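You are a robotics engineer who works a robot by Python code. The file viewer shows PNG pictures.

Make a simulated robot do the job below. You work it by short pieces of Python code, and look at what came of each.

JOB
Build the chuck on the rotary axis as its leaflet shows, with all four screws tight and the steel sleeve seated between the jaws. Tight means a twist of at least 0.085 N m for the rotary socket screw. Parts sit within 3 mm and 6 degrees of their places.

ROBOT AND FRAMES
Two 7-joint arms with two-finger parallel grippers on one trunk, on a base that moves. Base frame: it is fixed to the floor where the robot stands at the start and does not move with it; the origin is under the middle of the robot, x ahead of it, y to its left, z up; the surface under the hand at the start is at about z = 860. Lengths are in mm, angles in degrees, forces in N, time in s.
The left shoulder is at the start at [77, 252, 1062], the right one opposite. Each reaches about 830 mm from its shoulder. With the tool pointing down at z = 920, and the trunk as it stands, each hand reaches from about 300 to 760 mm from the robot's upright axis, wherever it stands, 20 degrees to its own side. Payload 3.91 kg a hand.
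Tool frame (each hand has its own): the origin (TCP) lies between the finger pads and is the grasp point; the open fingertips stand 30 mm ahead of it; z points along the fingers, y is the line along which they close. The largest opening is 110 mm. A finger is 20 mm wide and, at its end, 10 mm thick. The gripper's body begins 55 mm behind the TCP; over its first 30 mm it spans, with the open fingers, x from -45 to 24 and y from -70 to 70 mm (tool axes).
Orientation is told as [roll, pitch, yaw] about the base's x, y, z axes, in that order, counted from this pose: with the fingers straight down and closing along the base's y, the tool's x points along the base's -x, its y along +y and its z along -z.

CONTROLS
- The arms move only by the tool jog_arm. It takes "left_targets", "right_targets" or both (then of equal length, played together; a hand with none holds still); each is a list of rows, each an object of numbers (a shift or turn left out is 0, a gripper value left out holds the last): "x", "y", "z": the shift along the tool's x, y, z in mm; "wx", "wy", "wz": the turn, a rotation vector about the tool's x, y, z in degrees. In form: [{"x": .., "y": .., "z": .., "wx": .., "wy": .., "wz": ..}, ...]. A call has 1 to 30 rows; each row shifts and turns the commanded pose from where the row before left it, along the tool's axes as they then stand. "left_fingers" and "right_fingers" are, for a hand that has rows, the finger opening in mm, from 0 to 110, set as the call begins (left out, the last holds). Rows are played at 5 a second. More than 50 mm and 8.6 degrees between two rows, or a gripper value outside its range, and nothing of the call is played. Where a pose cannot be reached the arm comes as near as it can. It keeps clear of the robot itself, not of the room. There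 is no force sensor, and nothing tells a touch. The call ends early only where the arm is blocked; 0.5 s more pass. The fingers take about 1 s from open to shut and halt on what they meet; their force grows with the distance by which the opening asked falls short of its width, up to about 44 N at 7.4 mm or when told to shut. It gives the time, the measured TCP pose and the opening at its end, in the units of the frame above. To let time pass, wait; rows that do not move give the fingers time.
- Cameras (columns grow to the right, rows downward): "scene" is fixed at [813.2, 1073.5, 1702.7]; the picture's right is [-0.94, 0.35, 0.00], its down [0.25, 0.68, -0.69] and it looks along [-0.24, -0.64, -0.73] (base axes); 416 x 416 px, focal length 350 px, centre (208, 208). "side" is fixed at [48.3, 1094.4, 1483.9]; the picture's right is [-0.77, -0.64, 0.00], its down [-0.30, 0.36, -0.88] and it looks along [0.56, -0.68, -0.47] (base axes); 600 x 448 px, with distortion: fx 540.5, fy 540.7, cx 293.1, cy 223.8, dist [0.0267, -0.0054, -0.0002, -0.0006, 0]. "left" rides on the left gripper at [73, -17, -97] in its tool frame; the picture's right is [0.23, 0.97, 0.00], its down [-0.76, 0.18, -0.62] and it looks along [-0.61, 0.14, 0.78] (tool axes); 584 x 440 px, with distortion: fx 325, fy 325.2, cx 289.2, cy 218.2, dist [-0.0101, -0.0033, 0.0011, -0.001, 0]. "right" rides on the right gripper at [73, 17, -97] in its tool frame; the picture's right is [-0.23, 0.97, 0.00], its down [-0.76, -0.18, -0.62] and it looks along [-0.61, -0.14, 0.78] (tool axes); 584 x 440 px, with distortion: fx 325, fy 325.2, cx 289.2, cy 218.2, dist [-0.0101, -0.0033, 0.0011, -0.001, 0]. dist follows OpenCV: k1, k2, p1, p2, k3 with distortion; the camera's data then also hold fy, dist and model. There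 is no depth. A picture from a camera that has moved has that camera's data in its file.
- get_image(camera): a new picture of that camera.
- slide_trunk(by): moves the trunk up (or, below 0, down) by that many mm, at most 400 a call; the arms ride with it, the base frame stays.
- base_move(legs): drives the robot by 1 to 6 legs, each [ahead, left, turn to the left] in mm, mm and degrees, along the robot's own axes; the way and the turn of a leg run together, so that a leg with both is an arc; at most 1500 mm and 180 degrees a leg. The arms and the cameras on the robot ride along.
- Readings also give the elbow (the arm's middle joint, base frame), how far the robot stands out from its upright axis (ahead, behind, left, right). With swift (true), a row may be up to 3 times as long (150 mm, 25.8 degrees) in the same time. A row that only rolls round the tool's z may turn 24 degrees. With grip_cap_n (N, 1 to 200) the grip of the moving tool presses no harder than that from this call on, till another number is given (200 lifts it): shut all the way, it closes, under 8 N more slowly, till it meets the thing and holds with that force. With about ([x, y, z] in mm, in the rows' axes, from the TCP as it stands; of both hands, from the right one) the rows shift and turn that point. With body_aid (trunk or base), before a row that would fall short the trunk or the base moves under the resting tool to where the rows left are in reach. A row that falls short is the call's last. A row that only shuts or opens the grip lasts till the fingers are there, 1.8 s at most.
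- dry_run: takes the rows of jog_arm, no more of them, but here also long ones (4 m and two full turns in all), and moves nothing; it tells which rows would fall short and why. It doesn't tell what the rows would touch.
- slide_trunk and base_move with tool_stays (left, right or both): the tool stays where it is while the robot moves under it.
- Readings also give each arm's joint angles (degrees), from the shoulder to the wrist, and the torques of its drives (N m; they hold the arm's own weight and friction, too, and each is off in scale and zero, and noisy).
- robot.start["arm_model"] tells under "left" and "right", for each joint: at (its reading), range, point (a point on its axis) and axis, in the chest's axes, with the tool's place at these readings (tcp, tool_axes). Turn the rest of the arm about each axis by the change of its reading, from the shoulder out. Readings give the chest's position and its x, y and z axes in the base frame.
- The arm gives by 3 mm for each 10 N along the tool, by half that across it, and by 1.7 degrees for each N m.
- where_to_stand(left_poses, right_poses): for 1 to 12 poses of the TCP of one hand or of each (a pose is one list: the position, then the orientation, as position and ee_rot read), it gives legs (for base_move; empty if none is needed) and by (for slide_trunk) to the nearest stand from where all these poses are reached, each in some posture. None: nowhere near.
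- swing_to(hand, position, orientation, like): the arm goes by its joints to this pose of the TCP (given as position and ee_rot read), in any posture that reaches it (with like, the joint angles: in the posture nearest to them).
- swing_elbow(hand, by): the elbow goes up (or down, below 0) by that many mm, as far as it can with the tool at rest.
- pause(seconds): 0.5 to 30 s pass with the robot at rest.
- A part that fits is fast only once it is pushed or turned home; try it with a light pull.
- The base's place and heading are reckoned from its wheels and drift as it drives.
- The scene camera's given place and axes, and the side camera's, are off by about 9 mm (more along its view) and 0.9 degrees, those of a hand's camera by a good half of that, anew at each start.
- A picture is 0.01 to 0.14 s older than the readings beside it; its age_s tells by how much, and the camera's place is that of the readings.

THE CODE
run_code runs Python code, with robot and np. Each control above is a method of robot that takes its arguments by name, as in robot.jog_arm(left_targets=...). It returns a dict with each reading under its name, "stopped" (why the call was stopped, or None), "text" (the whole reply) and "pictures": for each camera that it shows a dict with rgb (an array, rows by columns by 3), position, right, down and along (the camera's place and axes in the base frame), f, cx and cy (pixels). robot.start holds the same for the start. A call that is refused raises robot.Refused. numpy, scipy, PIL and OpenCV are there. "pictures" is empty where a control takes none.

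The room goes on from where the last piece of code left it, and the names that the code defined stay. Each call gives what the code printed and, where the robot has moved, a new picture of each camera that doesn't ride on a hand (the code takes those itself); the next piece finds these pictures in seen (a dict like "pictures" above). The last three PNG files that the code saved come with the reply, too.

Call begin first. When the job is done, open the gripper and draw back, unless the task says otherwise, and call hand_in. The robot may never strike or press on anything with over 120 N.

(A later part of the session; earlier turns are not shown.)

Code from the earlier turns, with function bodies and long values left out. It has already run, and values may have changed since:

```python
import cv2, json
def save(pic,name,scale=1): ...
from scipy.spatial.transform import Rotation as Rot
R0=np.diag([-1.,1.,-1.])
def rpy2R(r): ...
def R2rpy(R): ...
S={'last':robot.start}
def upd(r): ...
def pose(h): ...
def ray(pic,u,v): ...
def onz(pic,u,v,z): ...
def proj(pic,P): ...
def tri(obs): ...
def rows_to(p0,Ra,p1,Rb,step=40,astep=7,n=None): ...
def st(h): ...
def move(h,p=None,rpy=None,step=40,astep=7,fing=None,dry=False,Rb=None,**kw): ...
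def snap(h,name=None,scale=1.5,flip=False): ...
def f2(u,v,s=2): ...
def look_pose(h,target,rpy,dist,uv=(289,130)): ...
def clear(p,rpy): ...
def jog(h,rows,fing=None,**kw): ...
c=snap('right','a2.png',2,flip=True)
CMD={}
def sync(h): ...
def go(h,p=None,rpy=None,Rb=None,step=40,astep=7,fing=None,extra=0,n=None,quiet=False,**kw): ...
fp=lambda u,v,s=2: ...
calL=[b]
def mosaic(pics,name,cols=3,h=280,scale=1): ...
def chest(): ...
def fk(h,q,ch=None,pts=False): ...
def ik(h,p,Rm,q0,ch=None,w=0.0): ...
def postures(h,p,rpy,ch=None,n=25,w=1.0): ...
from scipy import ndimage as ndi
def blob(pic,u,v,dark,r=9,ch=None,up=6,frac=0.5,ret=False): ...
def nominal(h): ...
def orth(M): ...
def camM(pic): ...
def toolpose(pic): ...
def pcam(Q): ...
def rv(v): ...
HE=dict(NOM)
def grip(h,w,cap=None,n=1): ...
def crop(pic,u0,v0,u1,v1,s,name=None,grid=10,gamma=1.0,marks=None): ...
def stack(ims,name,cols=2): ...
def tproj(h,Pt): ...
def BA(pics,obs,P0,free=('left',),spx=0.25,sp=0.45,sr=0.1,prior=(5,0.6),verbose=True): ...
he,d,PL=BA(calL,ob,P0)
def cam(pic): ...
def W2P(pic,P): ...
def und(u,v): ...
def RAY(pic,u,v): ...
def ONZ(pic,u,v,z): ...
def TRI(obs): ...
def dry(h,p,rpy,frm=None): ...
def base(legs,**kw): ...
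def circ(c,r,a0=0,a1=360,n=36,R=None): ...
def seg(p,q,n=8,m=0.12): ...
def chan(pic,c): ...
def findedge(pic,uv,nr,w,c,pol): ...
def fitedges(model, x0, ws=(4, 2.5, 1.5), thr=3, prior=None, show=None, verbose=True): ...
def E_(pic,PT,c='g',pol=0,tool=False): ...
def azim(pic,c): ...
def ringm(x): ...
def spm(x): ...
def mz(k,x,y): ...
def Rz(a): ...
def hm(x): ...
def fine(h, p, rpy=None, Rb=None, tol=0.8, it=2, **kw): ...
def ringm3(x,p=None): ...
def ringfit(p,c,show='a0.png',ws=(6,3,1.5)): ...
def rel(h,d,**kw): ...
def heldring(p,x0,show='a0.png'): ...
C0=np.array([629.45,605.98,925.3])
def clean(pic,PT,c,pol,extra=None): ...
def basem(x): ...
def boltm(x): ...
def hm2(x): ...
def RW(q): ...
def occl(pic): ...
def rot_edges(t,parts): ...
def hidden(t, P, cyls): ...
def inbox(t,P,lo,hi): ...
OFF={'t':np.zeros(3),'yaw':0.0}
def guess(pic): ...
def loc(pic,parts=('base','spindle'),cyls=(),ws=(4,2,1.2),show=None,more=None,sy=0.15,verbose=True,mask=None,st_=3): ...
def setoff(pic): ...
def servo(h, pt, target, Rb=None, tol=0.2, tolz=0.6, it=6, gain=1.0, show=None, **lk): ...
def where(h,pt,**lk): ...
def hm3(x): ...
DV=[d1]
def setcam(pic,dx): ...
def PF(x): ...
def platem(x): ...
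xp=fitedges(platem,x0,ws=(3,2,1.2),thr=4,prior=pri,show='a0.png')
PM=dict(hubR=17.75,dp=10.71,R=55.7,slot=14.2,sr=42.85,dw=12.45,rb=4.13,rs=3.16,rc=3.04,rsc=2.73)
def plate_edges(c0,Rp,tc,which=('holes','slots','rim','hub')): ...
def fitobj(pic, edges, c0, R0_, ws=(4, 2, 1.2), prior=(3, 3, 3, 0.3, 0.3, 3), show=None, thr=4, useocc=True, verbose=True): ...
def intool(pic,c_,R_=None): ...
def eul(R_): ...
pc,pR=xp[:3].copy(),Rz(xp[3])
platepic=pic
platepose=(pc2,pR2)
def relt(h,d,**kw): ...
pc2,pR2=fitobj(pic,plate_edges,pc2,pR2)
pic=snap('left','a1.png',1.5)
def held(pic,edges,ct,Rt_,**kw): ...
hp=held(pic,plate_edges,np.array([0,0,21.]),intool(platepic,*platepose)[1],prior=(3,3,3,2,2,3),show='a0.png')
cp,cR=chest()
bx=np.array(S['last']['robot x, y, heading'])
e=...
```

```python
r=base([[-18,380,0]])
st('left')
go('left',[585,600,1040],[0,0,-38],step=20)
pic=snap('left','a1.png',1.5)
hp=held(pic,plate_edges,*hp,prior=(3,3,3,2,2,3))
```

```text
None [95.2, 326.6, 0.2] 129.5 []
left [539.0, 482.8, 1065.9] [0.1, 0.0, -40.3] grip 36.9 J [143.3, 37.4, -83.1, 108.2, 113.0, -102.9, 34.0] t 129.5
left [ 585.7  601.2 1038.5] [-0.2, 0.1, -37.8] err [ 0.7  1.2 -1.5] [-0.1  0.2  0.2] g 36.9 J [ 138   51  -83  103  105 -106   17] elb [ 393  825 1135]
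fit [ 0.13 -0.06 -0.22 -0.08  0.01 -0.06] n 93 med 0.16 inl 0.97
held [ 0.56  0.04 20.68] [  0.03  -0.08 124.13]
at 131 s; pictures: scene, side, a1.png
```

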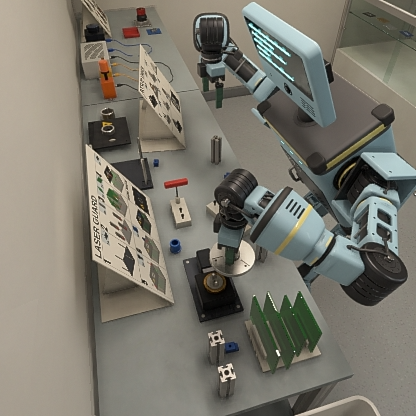

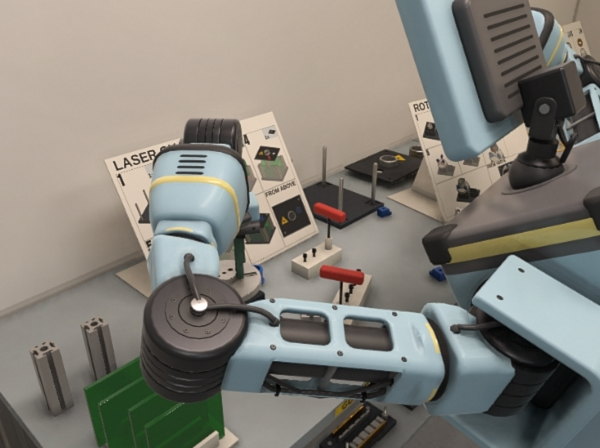

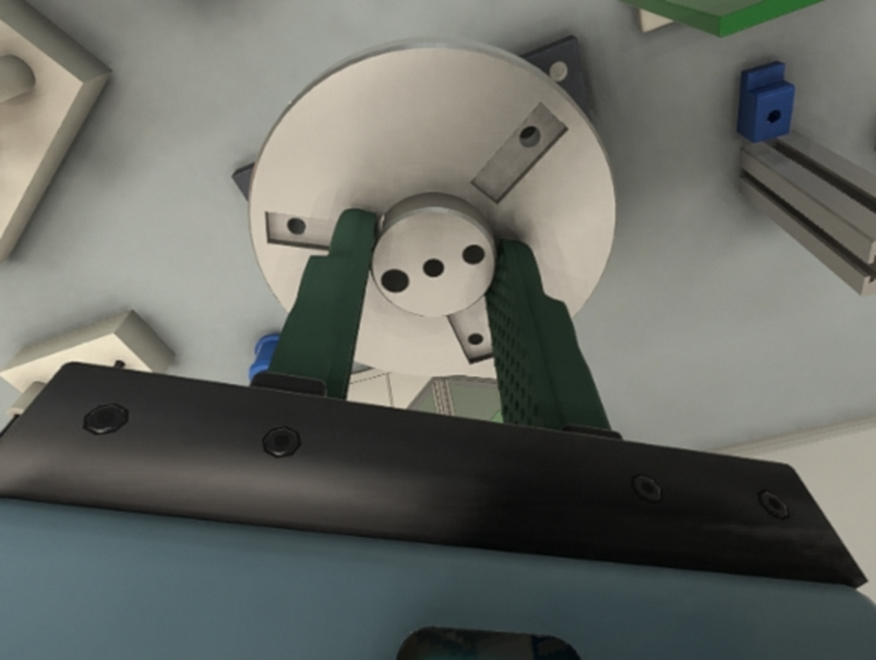

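```python
pa=pic
go('left',[560,510,1050],[0,0,-20],step=20)
pb=snap('left')
def platemask(pic,hp,pad=4):
    ct,Rt_=hp;m=np.zeros((440,584),np.uint8)
    pts=np.vstack([tproj(pic['hand'],circ(ct+Rt_@np.array([0,0,z]),56.5,n=48,R=Rt_)[0]) for z in(-10,-22)])
    cv2.fillConvexPoly(m,cv2.convexHull(np.round(pts).astype(np.int32)),1)
    return ndi.binary_dilation(m>0,iterations=pad)
mk=W2P(pb,np.array([C0]+[PL[k] for k in('B1','B2','B3','B4','J')]))
crop(pb,0,0,584,300,2.5,'a0.png',marks=mk);print(mk)
```

```text
left [ 559.9  509.4 1050.6] [0.0, -0.1, -20.3] err [-0.1 -0.6  0.6] [-0.03 -0.09 -0.3 ] g 36.9 J [ 145   41  -87  106  112 -102   48] elb [ 421  775 1169]
[[418.21 168.18]
 [448.71 178.17]
 [476.95  81.77]
 [278.58 186.67]
 [270.79  93.47]
 [571.48 142.95]]
at 133 s; pictures: scene, side, a0.png
```

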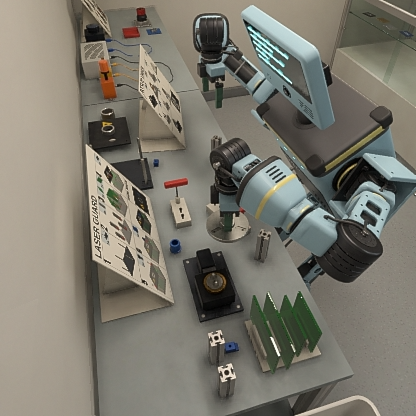

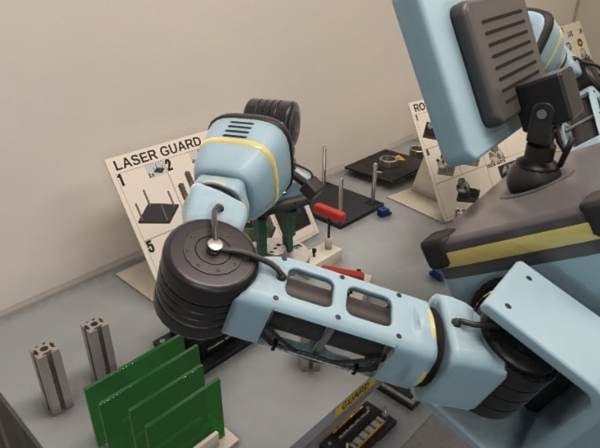

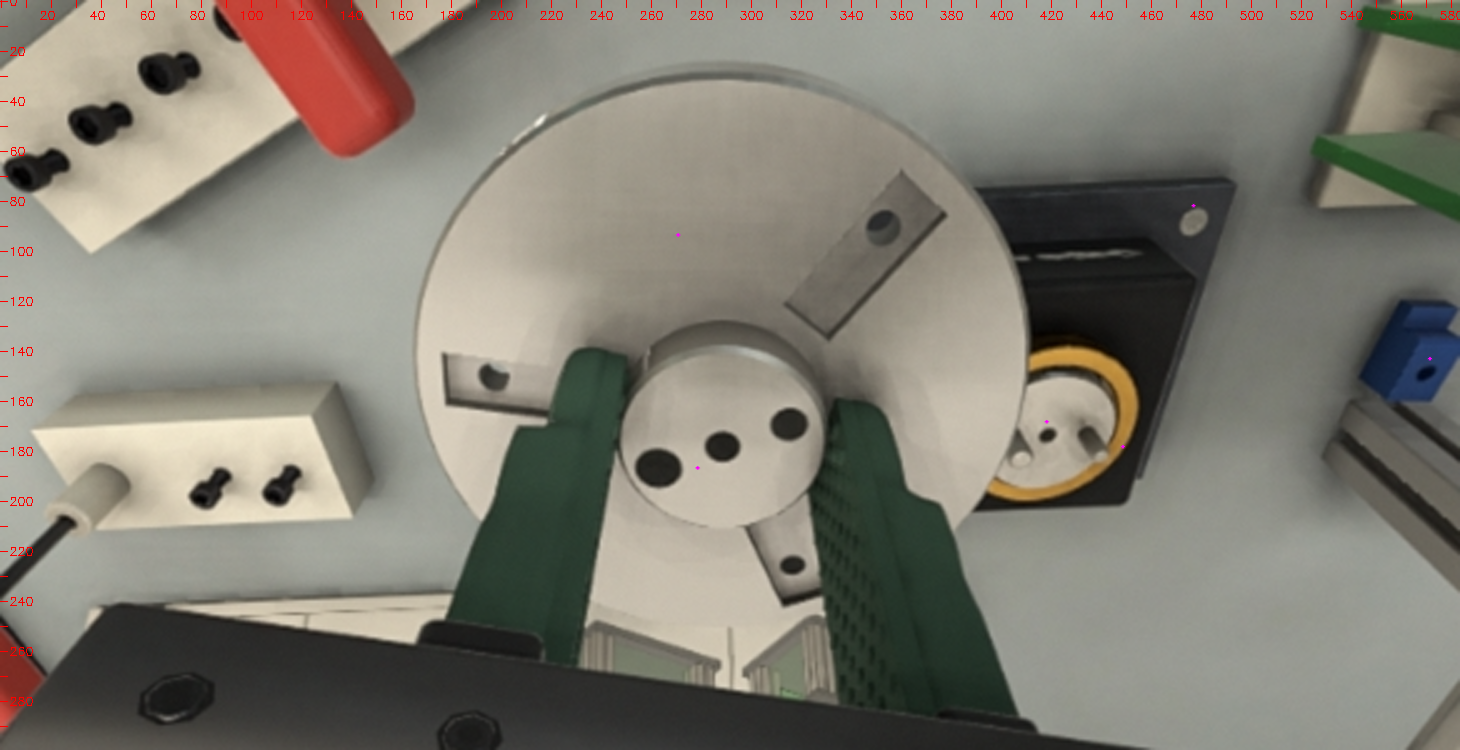

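```python
def offfrom(pic,uv,P):
    pic.pop('cam',None);OFF['t']=np.zeros(3);t,Rt=guess(pic);ht,hR=HE[pic['hand']];pic['cam']=(t+Rt@ht,Rt@hR)
    OFF['t']=np.array(P)-ONZ(pic,*uv,P[2]);print('OFF',OFF)
offfrom(pb,(418.5,173.3),C0)
# jaw C's hole as one more landmark
def jm(x): return [E_(calL[i],circ(x[:3],x[3],n=12),'b',1) for i in (0,1,2,6,7)]
xj=fitedges(jm,[*PL['J'],2.9],ws=(2,1.2))
more=lambda tc:[(circ(xj[:3],xj[3],n=12),'b',1)]
pm=platemask(pb,hp)
for p in (pb,pa):
    x=loc(p,mask=pm,more=more,sy=1,show='a0.png' if p is pb else 'a1.png')
```

```text
OFF {'t': array([-4.95, -0.8 ,  0.  ]), 'yaw': 0.0}
fit [648.98 761.3  881.5    3.09] n 56 med 0.17 inl 1.0
fit [ 1.56 -0.27 -1.99  0.19  0.04  0.4 ] n 45 med 0.16 inl 1.0
fit [ 0.46 -1.24 -0.38 -0.   -0.01  0.29] n 22 med 0.08 inl 1.0
at 133 s; pictures: a0.png, a1.png
```

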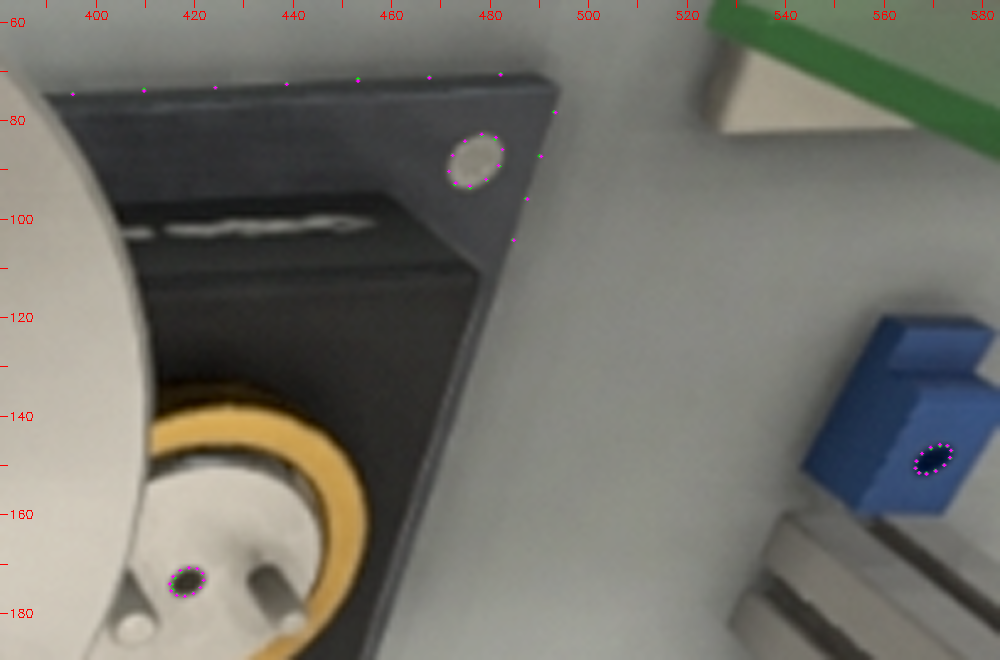

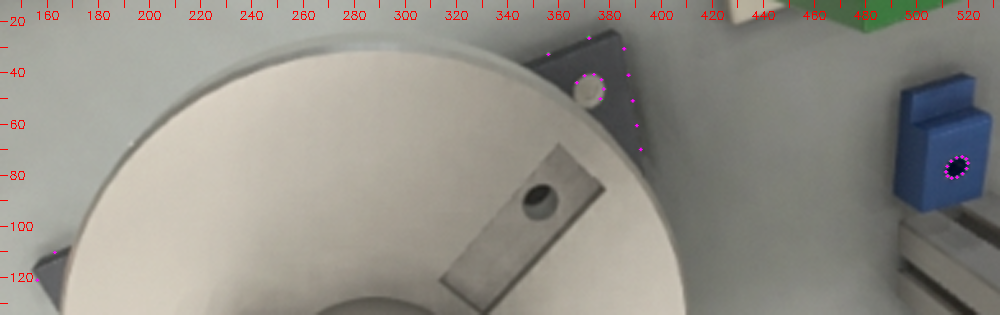

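```python
OFF['yaw']=0.35;OFF['t']=np.array([-4.3,-1.3,-0.7])
def toread(P): return C0+Rz(-OFF['yaw'])@(np.array(P,float)-OFF['t']-C0)
platept=hp[0]+hp[1]@np.array([0,0,-22.]);print(platept)
ty=85.5-124.13
Rw=rpy2R([0,0,ty]);tcp=np.array([C0[0],C0[1],947])-Rw@platept
go('left',toread(tcp+[0,0,45]),[0,0,ty-OFF['yaw']],step=25)
fine('left',toread(tcp),[0,0,ty-OFF['yaw']],step=15)
pic=snap('left','a1.png',1.5)
x=loc(pic,mask=pm,more=more,show='a0.png');t,Rt=pic['true'];print(t+Rt@platept-C0,eul(Rt@hp[1]))
```

```text
[ 0.58  0.06 42.68]
left [ 634.6  606.2 1036.6] [-0.2, 0.1, -38.7] err [ 0.42 -0.64  1.22] [-0.09  0.2   0.28] g 36.9 J [ 140   46  -88   91  103 -105    8] elb [ 411  799 1141]
left [634.  607.3 991.3] [-0.1, 0.0, -39.1] err [-0.18  0.46  0.92] cmd [-1.16 -0.09  0.05] g 36.9 J [ 137   48  -90   95  101 -100    8]
fit [-1.32  0.14 -0.18 -0.03  0.03 -0.12] n 46 med 0.1 inl 0.98
[-1.62  0.32 22.26] [ 0.18  0.   85.27]
at 136 s; pictures: scene, side, a1.png, a0.png
```

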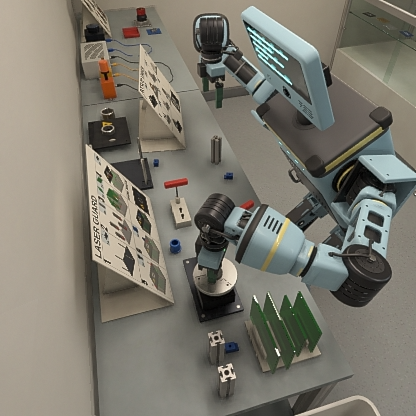

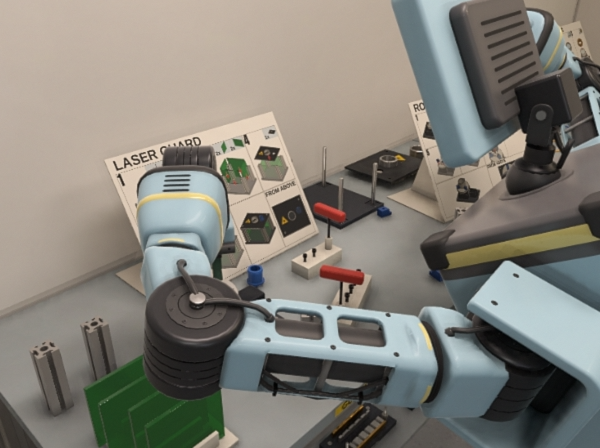

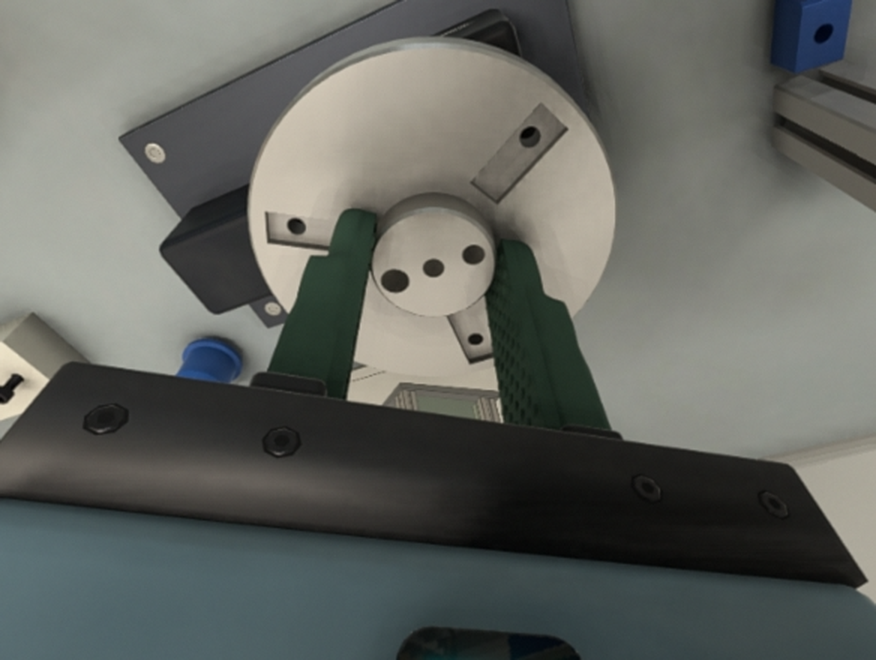

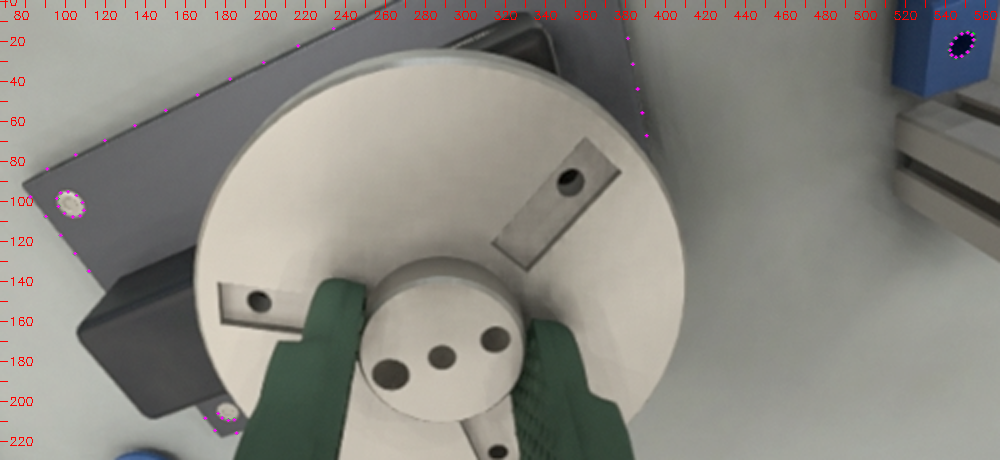

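```python
setoff(pic)
go('left',None,Rb=Rz(0.2)@CMD['left'][1],quiet=True)
pic,e=servo('left',platept,[C0[0],C0[1],941.8],tol=0.22,it=8,gain=0.8,mask=pm,more=more)
print(eul(pic['true'][1]@hp[1]))
hp=held(pic,plate_edges,*hp,prior=(3,3,3,2,2,3))
```

```text
e [ 1.44 -0.17 -4.58] rpy [ -0.16   0.1  -38.34]
  e [ 0.47 -0.07 -1.08] rpy [ -0.21   0.12 -38.38]
  e [-0.86  0.2  -1.13] rpy [ -0.19   0.09 -38.38]
  e [-0.03 -0.26  0.07] rpy [ -0.18   0.03 -38.4 ]
  e [0.14 0.51 0.11] rpy [ -0.16   0.05 -38.35]
  e [0.19 0.75 0.15] rpy [ -0.14   0.05 -38.38]
  e [ 0.59 -0.79  0.19] rpy [ -0.18   0.06 -38.38]
  e [0.8  0.12 0.38] rpy [ -0.14   0.05 -38.36]
[ 0.15  0.   85.77]
fit [-0.04  0.03  0.17 -0.1   0.04 -0.08] n 95 med 0.17 inl 0.99
held [ 0.6   0.04 20.51] [  0.06   0.02 124.05]
at 140 s; pictures: scene, side
```

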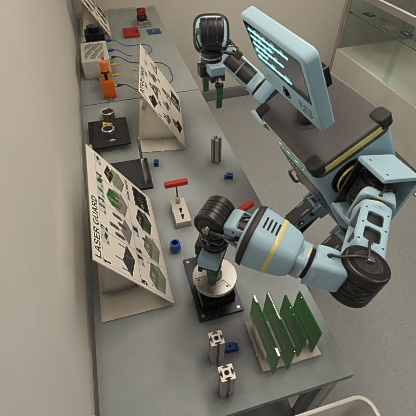

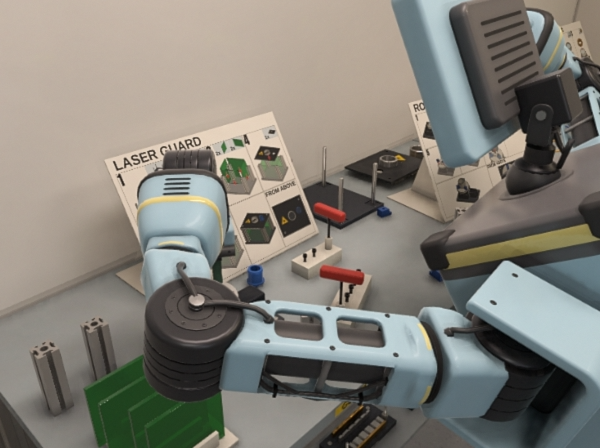

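```python
LK=dict(mask=pm,more=more)
def P_(h,pt):
    pic=snap(h);loc(pic,verbose=False,**LK);t,Rt=pic['true'];return t+Rt@np.array(pt,float)-C0
print(P_('left',platept))
for k in range(3):
    upd(robot.pause(seconds=0.5));print('pause',P_('left',platept),S['last']['chest position'])
for k in range(3):
    jog('left',[dict(x=0.)]);print('zero',P_('left',platept),S['last']['chest position'])
for k in range(6):
    rel('left',[0.2,0,0],quiet=True);print('+0.2x',P_('left',platept),S['last']['chest position'])
```

```text
[-0.8  -0.09 16.14]
pause [-0.8  -0.24 16.1 ] [157.9, 329.8, 1070.6]
pause [-0.77 -0.2  16.12] [157.9, 329.8, 1070.6]
pause [-0.78 -0.21 16.13] [157.9, 329.8, 1070.6]
zero [-0.79 -0.14 16.14] [157.9, 329.8, 1070.6]
zero [-0.77 -0.16 16.12] [157.9, 329.8, 1070.6]
zero [-0.8  -0.18 16.13] [157.9, 329.8, 1070.6]
+0.2x [-0.8  -0.15 16.13] [157.9, 329.8, 1070.6]
+0.2x [ 0.41 -0.47 16.07] [158.0, 329.8, 1070.6]
+0.2x [-0.02 -0.29 16.1 ] [157.9, 329.8, 1070.7]
+0.2x [ 0.   -0.29 16.06] [157.9, 329.8, 1070.6]
+0.2x [ 1.26 -0.43 16.03] [158.0, 329.8, 1070.6]
+0.2x [ 0.81 -0.12 16.09] [157.9, 329.8, 1070.7]
at 145 s; pictures: scene, side
```

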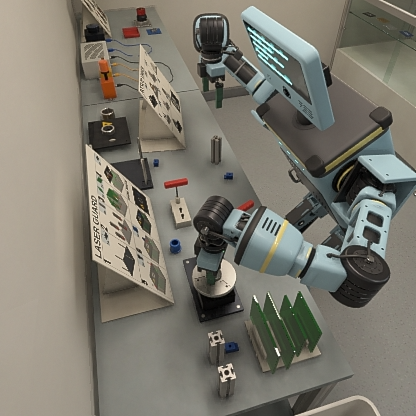

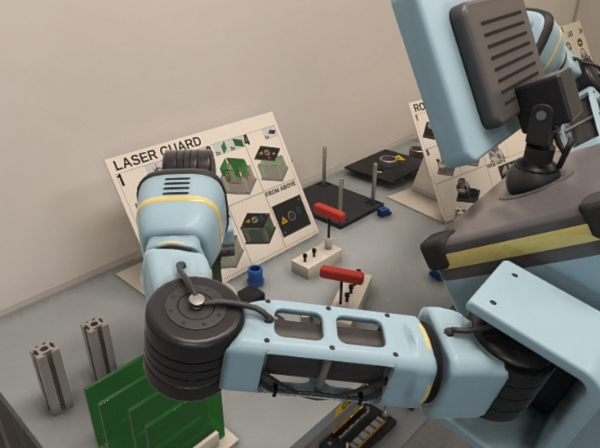

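```python
rel('left',[-0.7,0.27,0],quiet=True);print(P_('left',platept))
z0=CMD['left'][0][2]
for dz in (-1.5,-1.5,-1.5,-1.5):
    rel('left',[0,0,dz],quiet=True,step=1);print(round(CMD['left'][0][2]-z0+16.1,1),P_('left',platept),S['last']['left_joint torques'])
pic=snap('left','a1.png',1.5);hp2=held(pic,plate_edges,*hp,prior=(3,3,3,2,2,3))
```

```text
[ 0.05  0.3  15.95]
14.6 [ 0.3   0.41 14.42] [16.64, -1.85, 9.63, -1.19, -0.04, 0.06, 0.07]
13.1 [ 0.16 -0.25 13.09] [16.02, -1.57, 9.76, -1.05, -0.04, 0.18, 0.06]
11.6 [ 0.31  0.26 11.75] [16.28, -1.74, 9.65, -0.72, -0.06, 0.19, 0.09]
10.1 [ 0.02 -0.13 10.63] [16.32, -2.62, 9.64, -0.82, 0.03, 0.15, 0.1]
fit [-0.01 -0.    0.02  0.05  0.04 -0.03] n 94 med 0.17 inl 0.98
held [ 0.61  0.03 20.49] [  0.11  -0.02 124.02]
at 148 s; pictures: scene, side, a1.png
```

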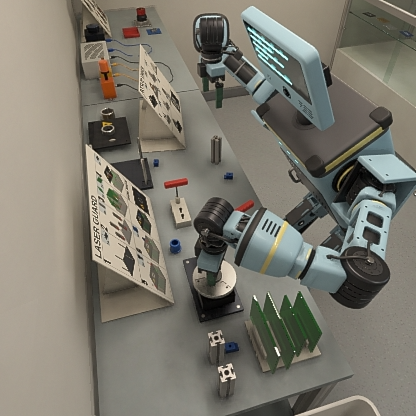

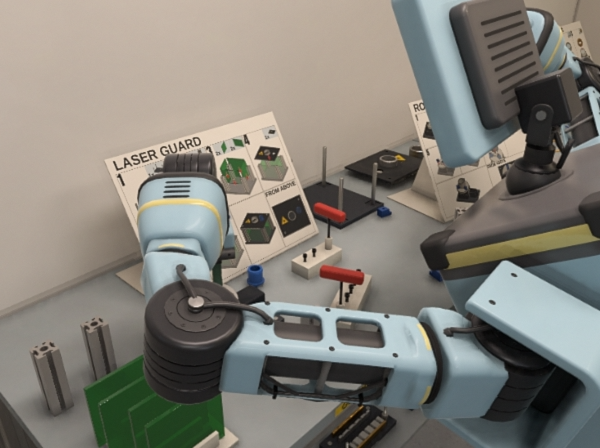

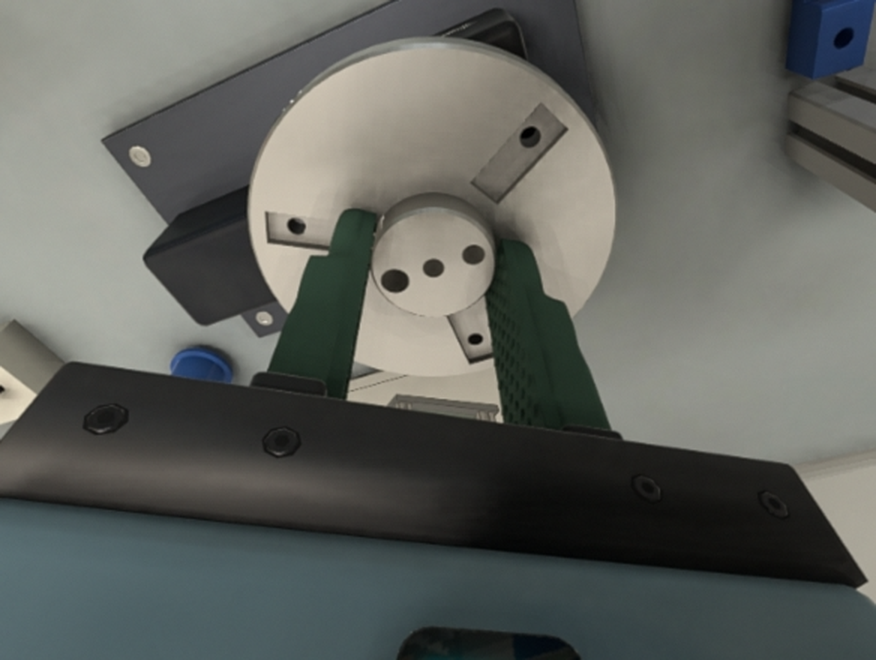

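```python
for k in range(8):
    rel('left',[0,0,-2],quiet=True,step=1);P=P_('left',platept);zc=CMD['left'][0][2]-z0+16.1
    print(round(zc,1),P,S['last']['left_joint torques'])
    if P[2]-zc>3: break
pic=snap('left','a1.png',1.5);hp2=held(pic,plate_edges,*hp,prior=(3,3,3,2,2,3))
```

```text
8.1 [0.08 0.04 8.03] [16.18, -1.61, 9.76, -0.75, -0.07, 0.2, 0.07]
6.1 [0.23 0.21 6.36] [16.21, -1.54, 9.83, -0.94, 0.02, 0.12, 0.07]
4.1 [0.33 0.34 4.14] [16.12, -1.4, 9.51, -1.26, 0.0, 0.16, 0.12]
2.1 [0.15 0.26 2.11] [16.3, -1.26, 9.4, -1.3, -0.07, 0.16, 0.08]
0.1 [0.16 0.27 0.45] [15.81, -1.08, 9.16, -0.79, -0.19, 0.23, 0.12]
-1.9 [0.12 0.23 0.42] [13.98, -1.6, 8.77, -0.76, -0.07, 0.21, 0.09]
-3.9 [0.19 0.24 0.4 ] [12.13, -1.94, 6.65, -0.6, 0.08, 0.21, 0.02]
fit [-0.01  0.    0.03  0.02  0.06 -0.08] n 94 med 0.16 inl 0.99
held [ 0.61  0.04 20.48] [  0.13   0.01 123.97]
at 153 s; pictures: scene, side, a1.png
```

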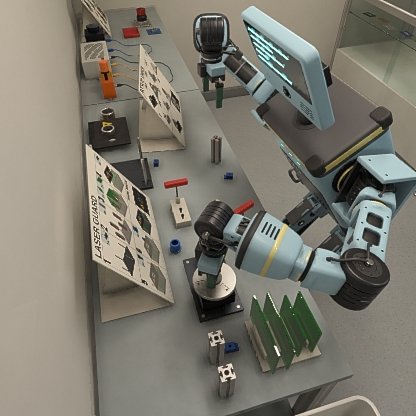

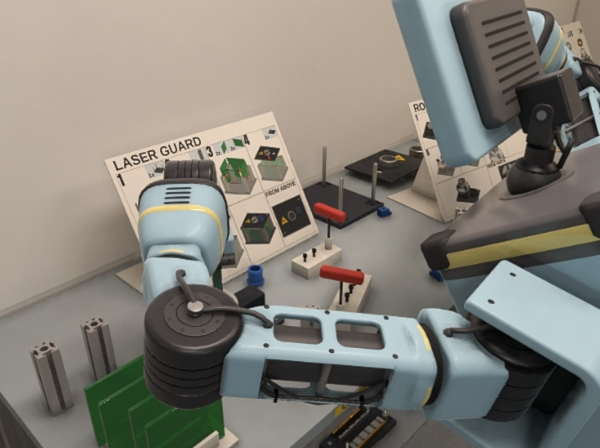

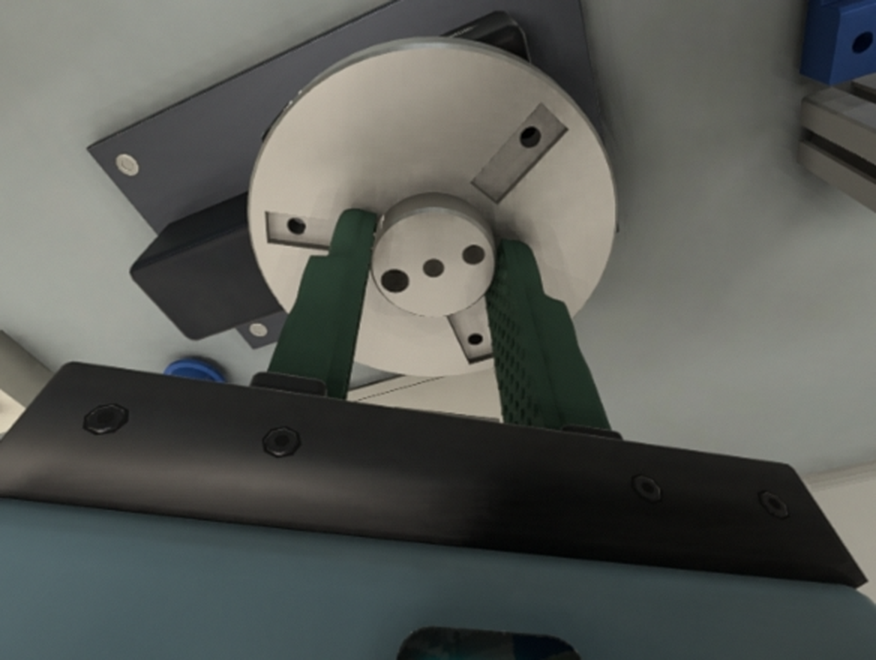

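```python
rel('left',[0,0,3.5],quiet=True,step=2)
grip('left',56,n=2)
rel('left',[0,0,30],quiet=True,step=10)
grip('left',100)
cyl=[(C0[:2],58,925,938),(C0[:2],20,936,948)]
LK=dict(parts=('base',),cyls=cyl,more=more)
PV=[];PP=[]
for rp,off in [([0,0,-38],[0,0,1030]),([0,0,10],[-8,0,1040]),([0,0,-85],[0,8,1040])]:
    go('left',toread([C0[0]+off[0],C0[1]+off[1],off[2]]),rp,quiet=True,extra=1)
    pic=snap('left');loc(pic,**LK);PV.append(pic)
    c_,R_=fitobj(pic,plate_edges,C0+[0,0,22.4],Rz(85.6),prior=(1,1,1,.2,.2,2));print(c_-C0,eul(R_));PP.append((c_,R_))
mosaic(PV,'a0.png',2,280,1.4)
```

```text
fit [ 0.09  0.09  0.51 -0.03 -0.02 -0.06] n 59 med 0.08 inl 1.0
fit [ 0.08  0.18  0.21 -0.07 -0.06 -0.03] n 105 med 0.07 inl 0.99
[ 0.08  0.18 22.61] [-0.07  0.07 85.57]
fit [ 1.08 -0.44  0.51 -0.01  0.01 -0.05] n 50 med 0.08 inl 1.0
fit [ 0.41 -0.11 -0.01  0.13 -0.03  0.17] n 106 med 0.07 inl 0.99
[ 0.41 -0.11 22.39] [-0.02 -0.13 85.77]
fit [ 0.67  0.21  1.14  0.   -0.02 -0.03] n 49 med 0.07 inl 1.0
fit [ 0.54  0.1  -0.08 -0.22  0.17  0.08] n 106 med 0.08 inl 1.0
[ 0.54  0.1  22.32] [ 0.15  0.23 85.68]
at 162 s; pictures: scene, side, a0.png
```

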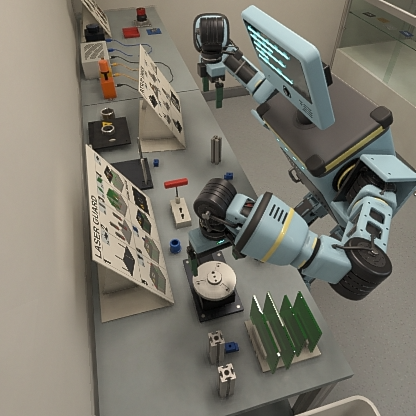

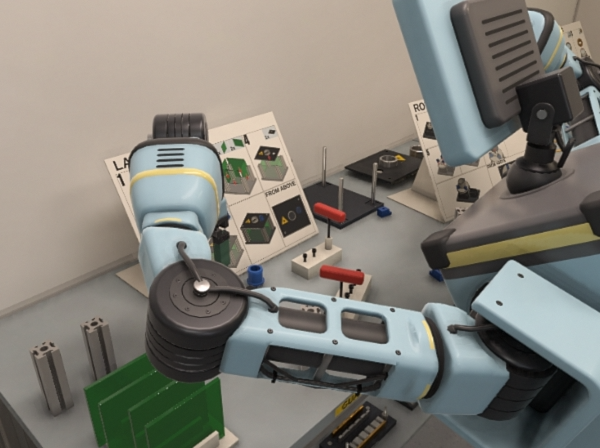

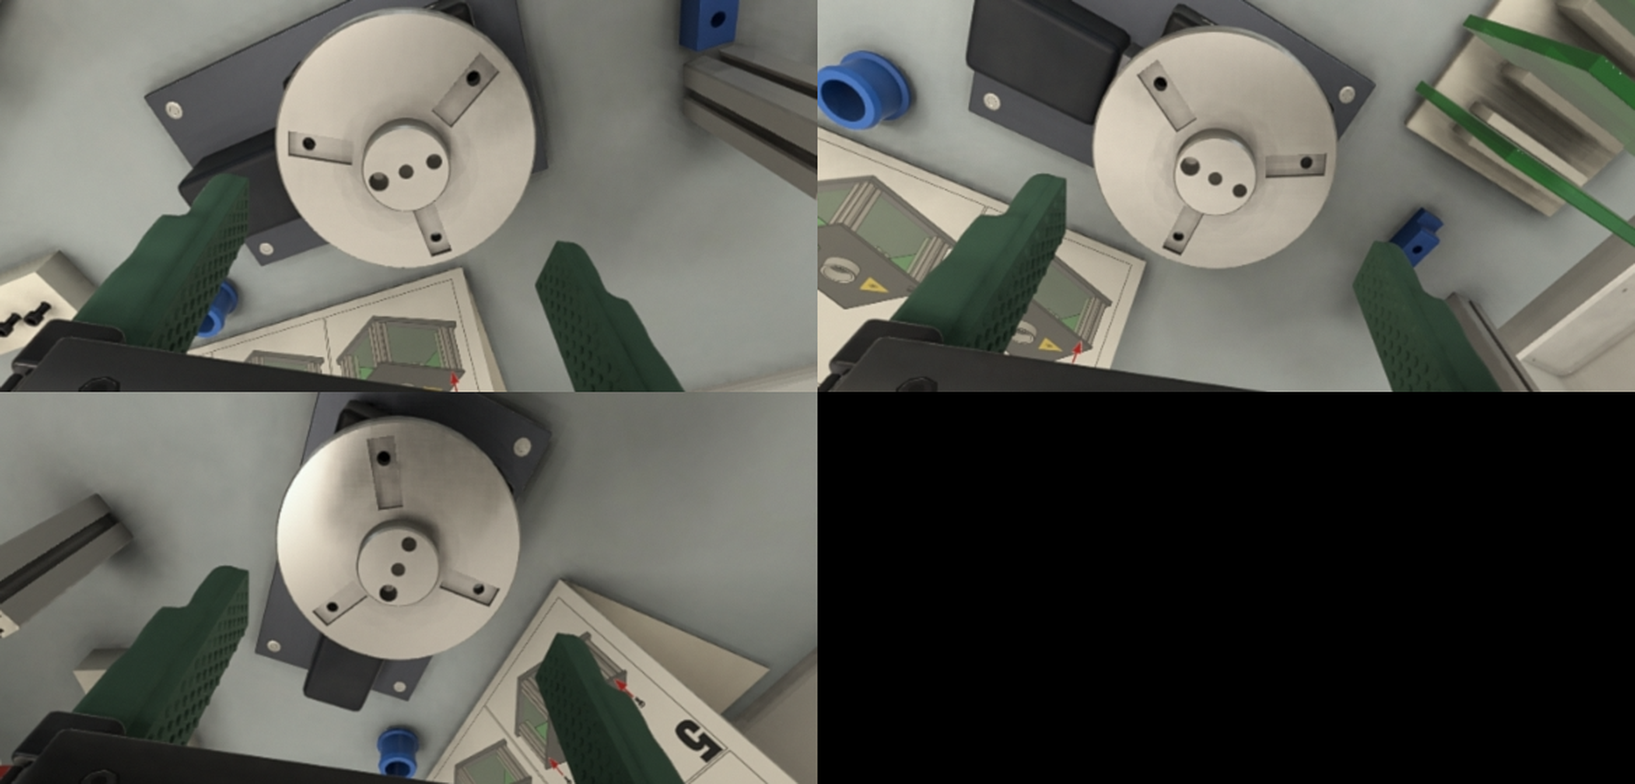

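```python
PC0=C0+[0.3,0.05,22.4];PR=Rz(85.68)
SB=np.array([492,355,900.])
BV=[]
go('left',[560,500,1060],[0,0,-40],quiet=True)
for rp,dist,uv in [([0,0,-60],250,(289,120)),([0,0,0],250,(289,110)),([0,0,55],250,(289,120)),([0,-22,10],270,(280,130))]:
    p=look_pose('left',SB,rp,dist,uv); p[2]=max(p[2],1040)
    r=go('left',p,rp,extra=1)
    BV.append(snap('left'))
    if r.get('bad'): break
mosaic(BV,'a0.png',2,280,1.4)
```

```text
left [ 480.8  368.  1040.5] [0.0, -0.2, -60.0] err [ 0.83 -1.08  0.5 ] [-0.17 -0.1  -0.  ] g 100.0 J [148  21 -86 112 117 -93  32] elb [ 461  677 1202]
left [ 480.6  353.5 1040.2] [-0.1, 0.1, 0.2] err [0.46 0.39 0.2 ] [-0.1  0.1  0.2] g 100.0 J [153  19 -92 110 120 -88  90] elb [ 454  659 1226]
left [ 484.6  337.9 1040.8] [0.0, -0.1, 55.1] err [ 0.28 -0.25  0.8 ] [ 0.08 -0.06  0.1 ] g 100.0 J [154  16 -93 107 120 -87 144] elb [ 453  649 1230]
STOPPED None ["left hand out of reach, approached as far as the arm can: row 6 (row 6: the arm would meet the robot's body; short by 5.0 mm and 4.0 degrees)"]
left [ 430.4  339.2 1038.9] [-1.9, -15.2, 24.7] err [24.98 -0.93 -1.1 ] [-3.76  5.97 14.08] g 100.0 J [155  12 -86 121 111 -91 132] elb [ 448  622 1248]
at 171 s; pictures: scene, side, a0.png
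```

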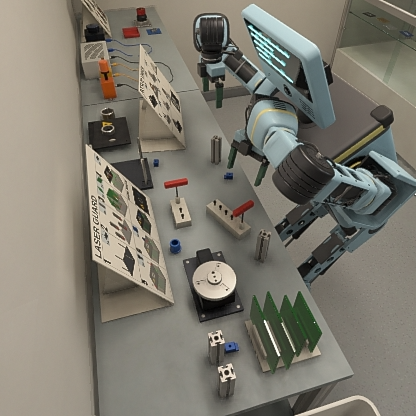

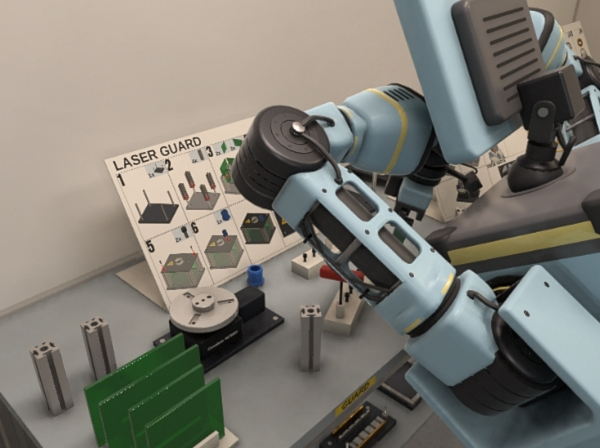

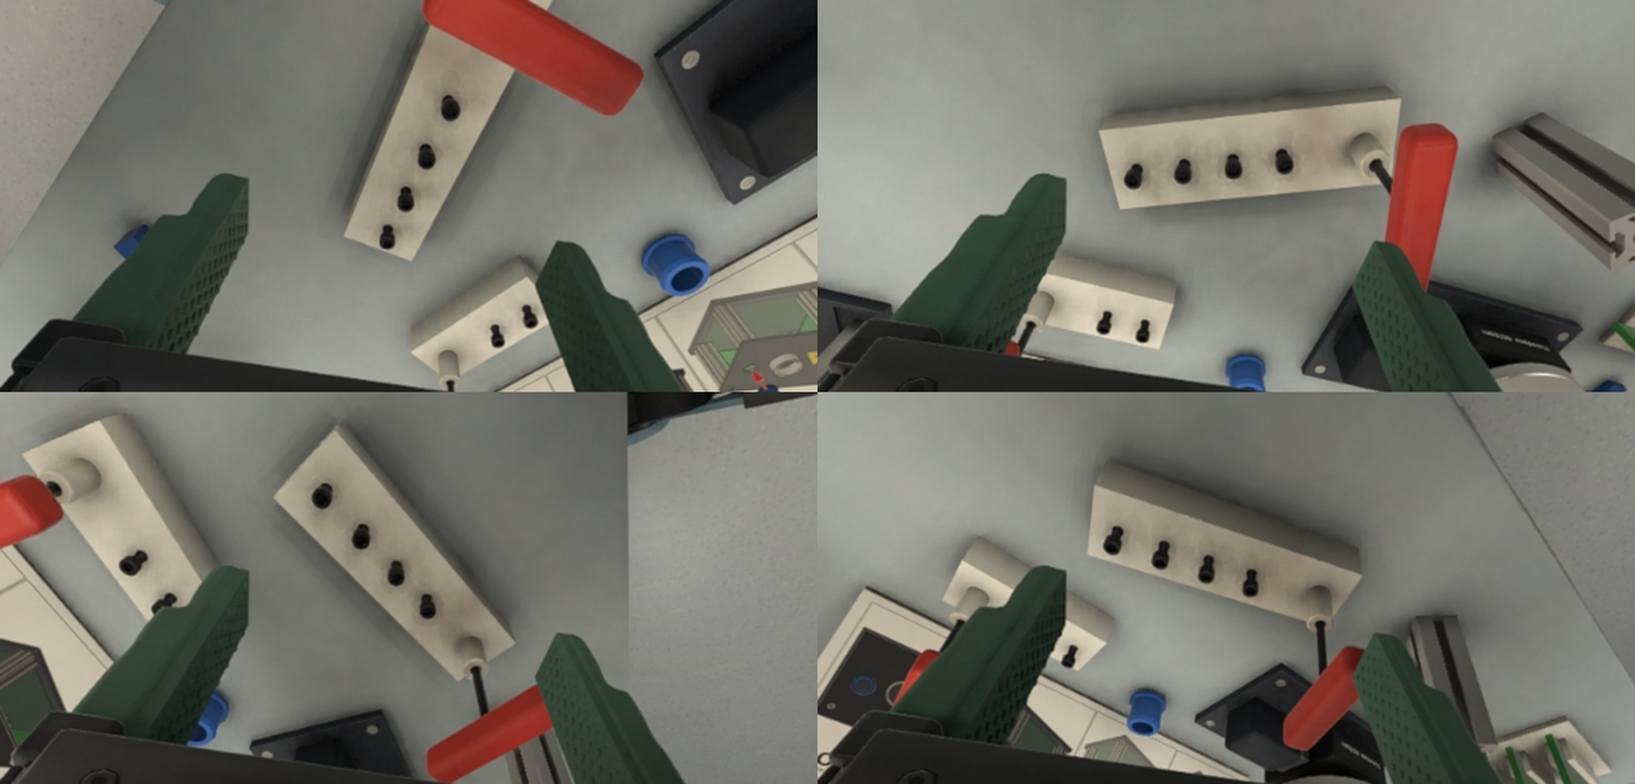

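```python
go('left',[490,350,1040],[0,0,0],quiet=True)
stack([crop(BV[0],240,50,360,200,5.5,gamma=0.55),crop(BV[1],195,80,355,160,5.5,gamma=0.55),crop(BV[2],190,50,370,230,4.5,gamma=0.55),crop(BV[3],190,70,400,220,4.5,gamma=0.55)],'a0.png')
```

```text
at 172 s; pictures: scene, side, a0.png
```

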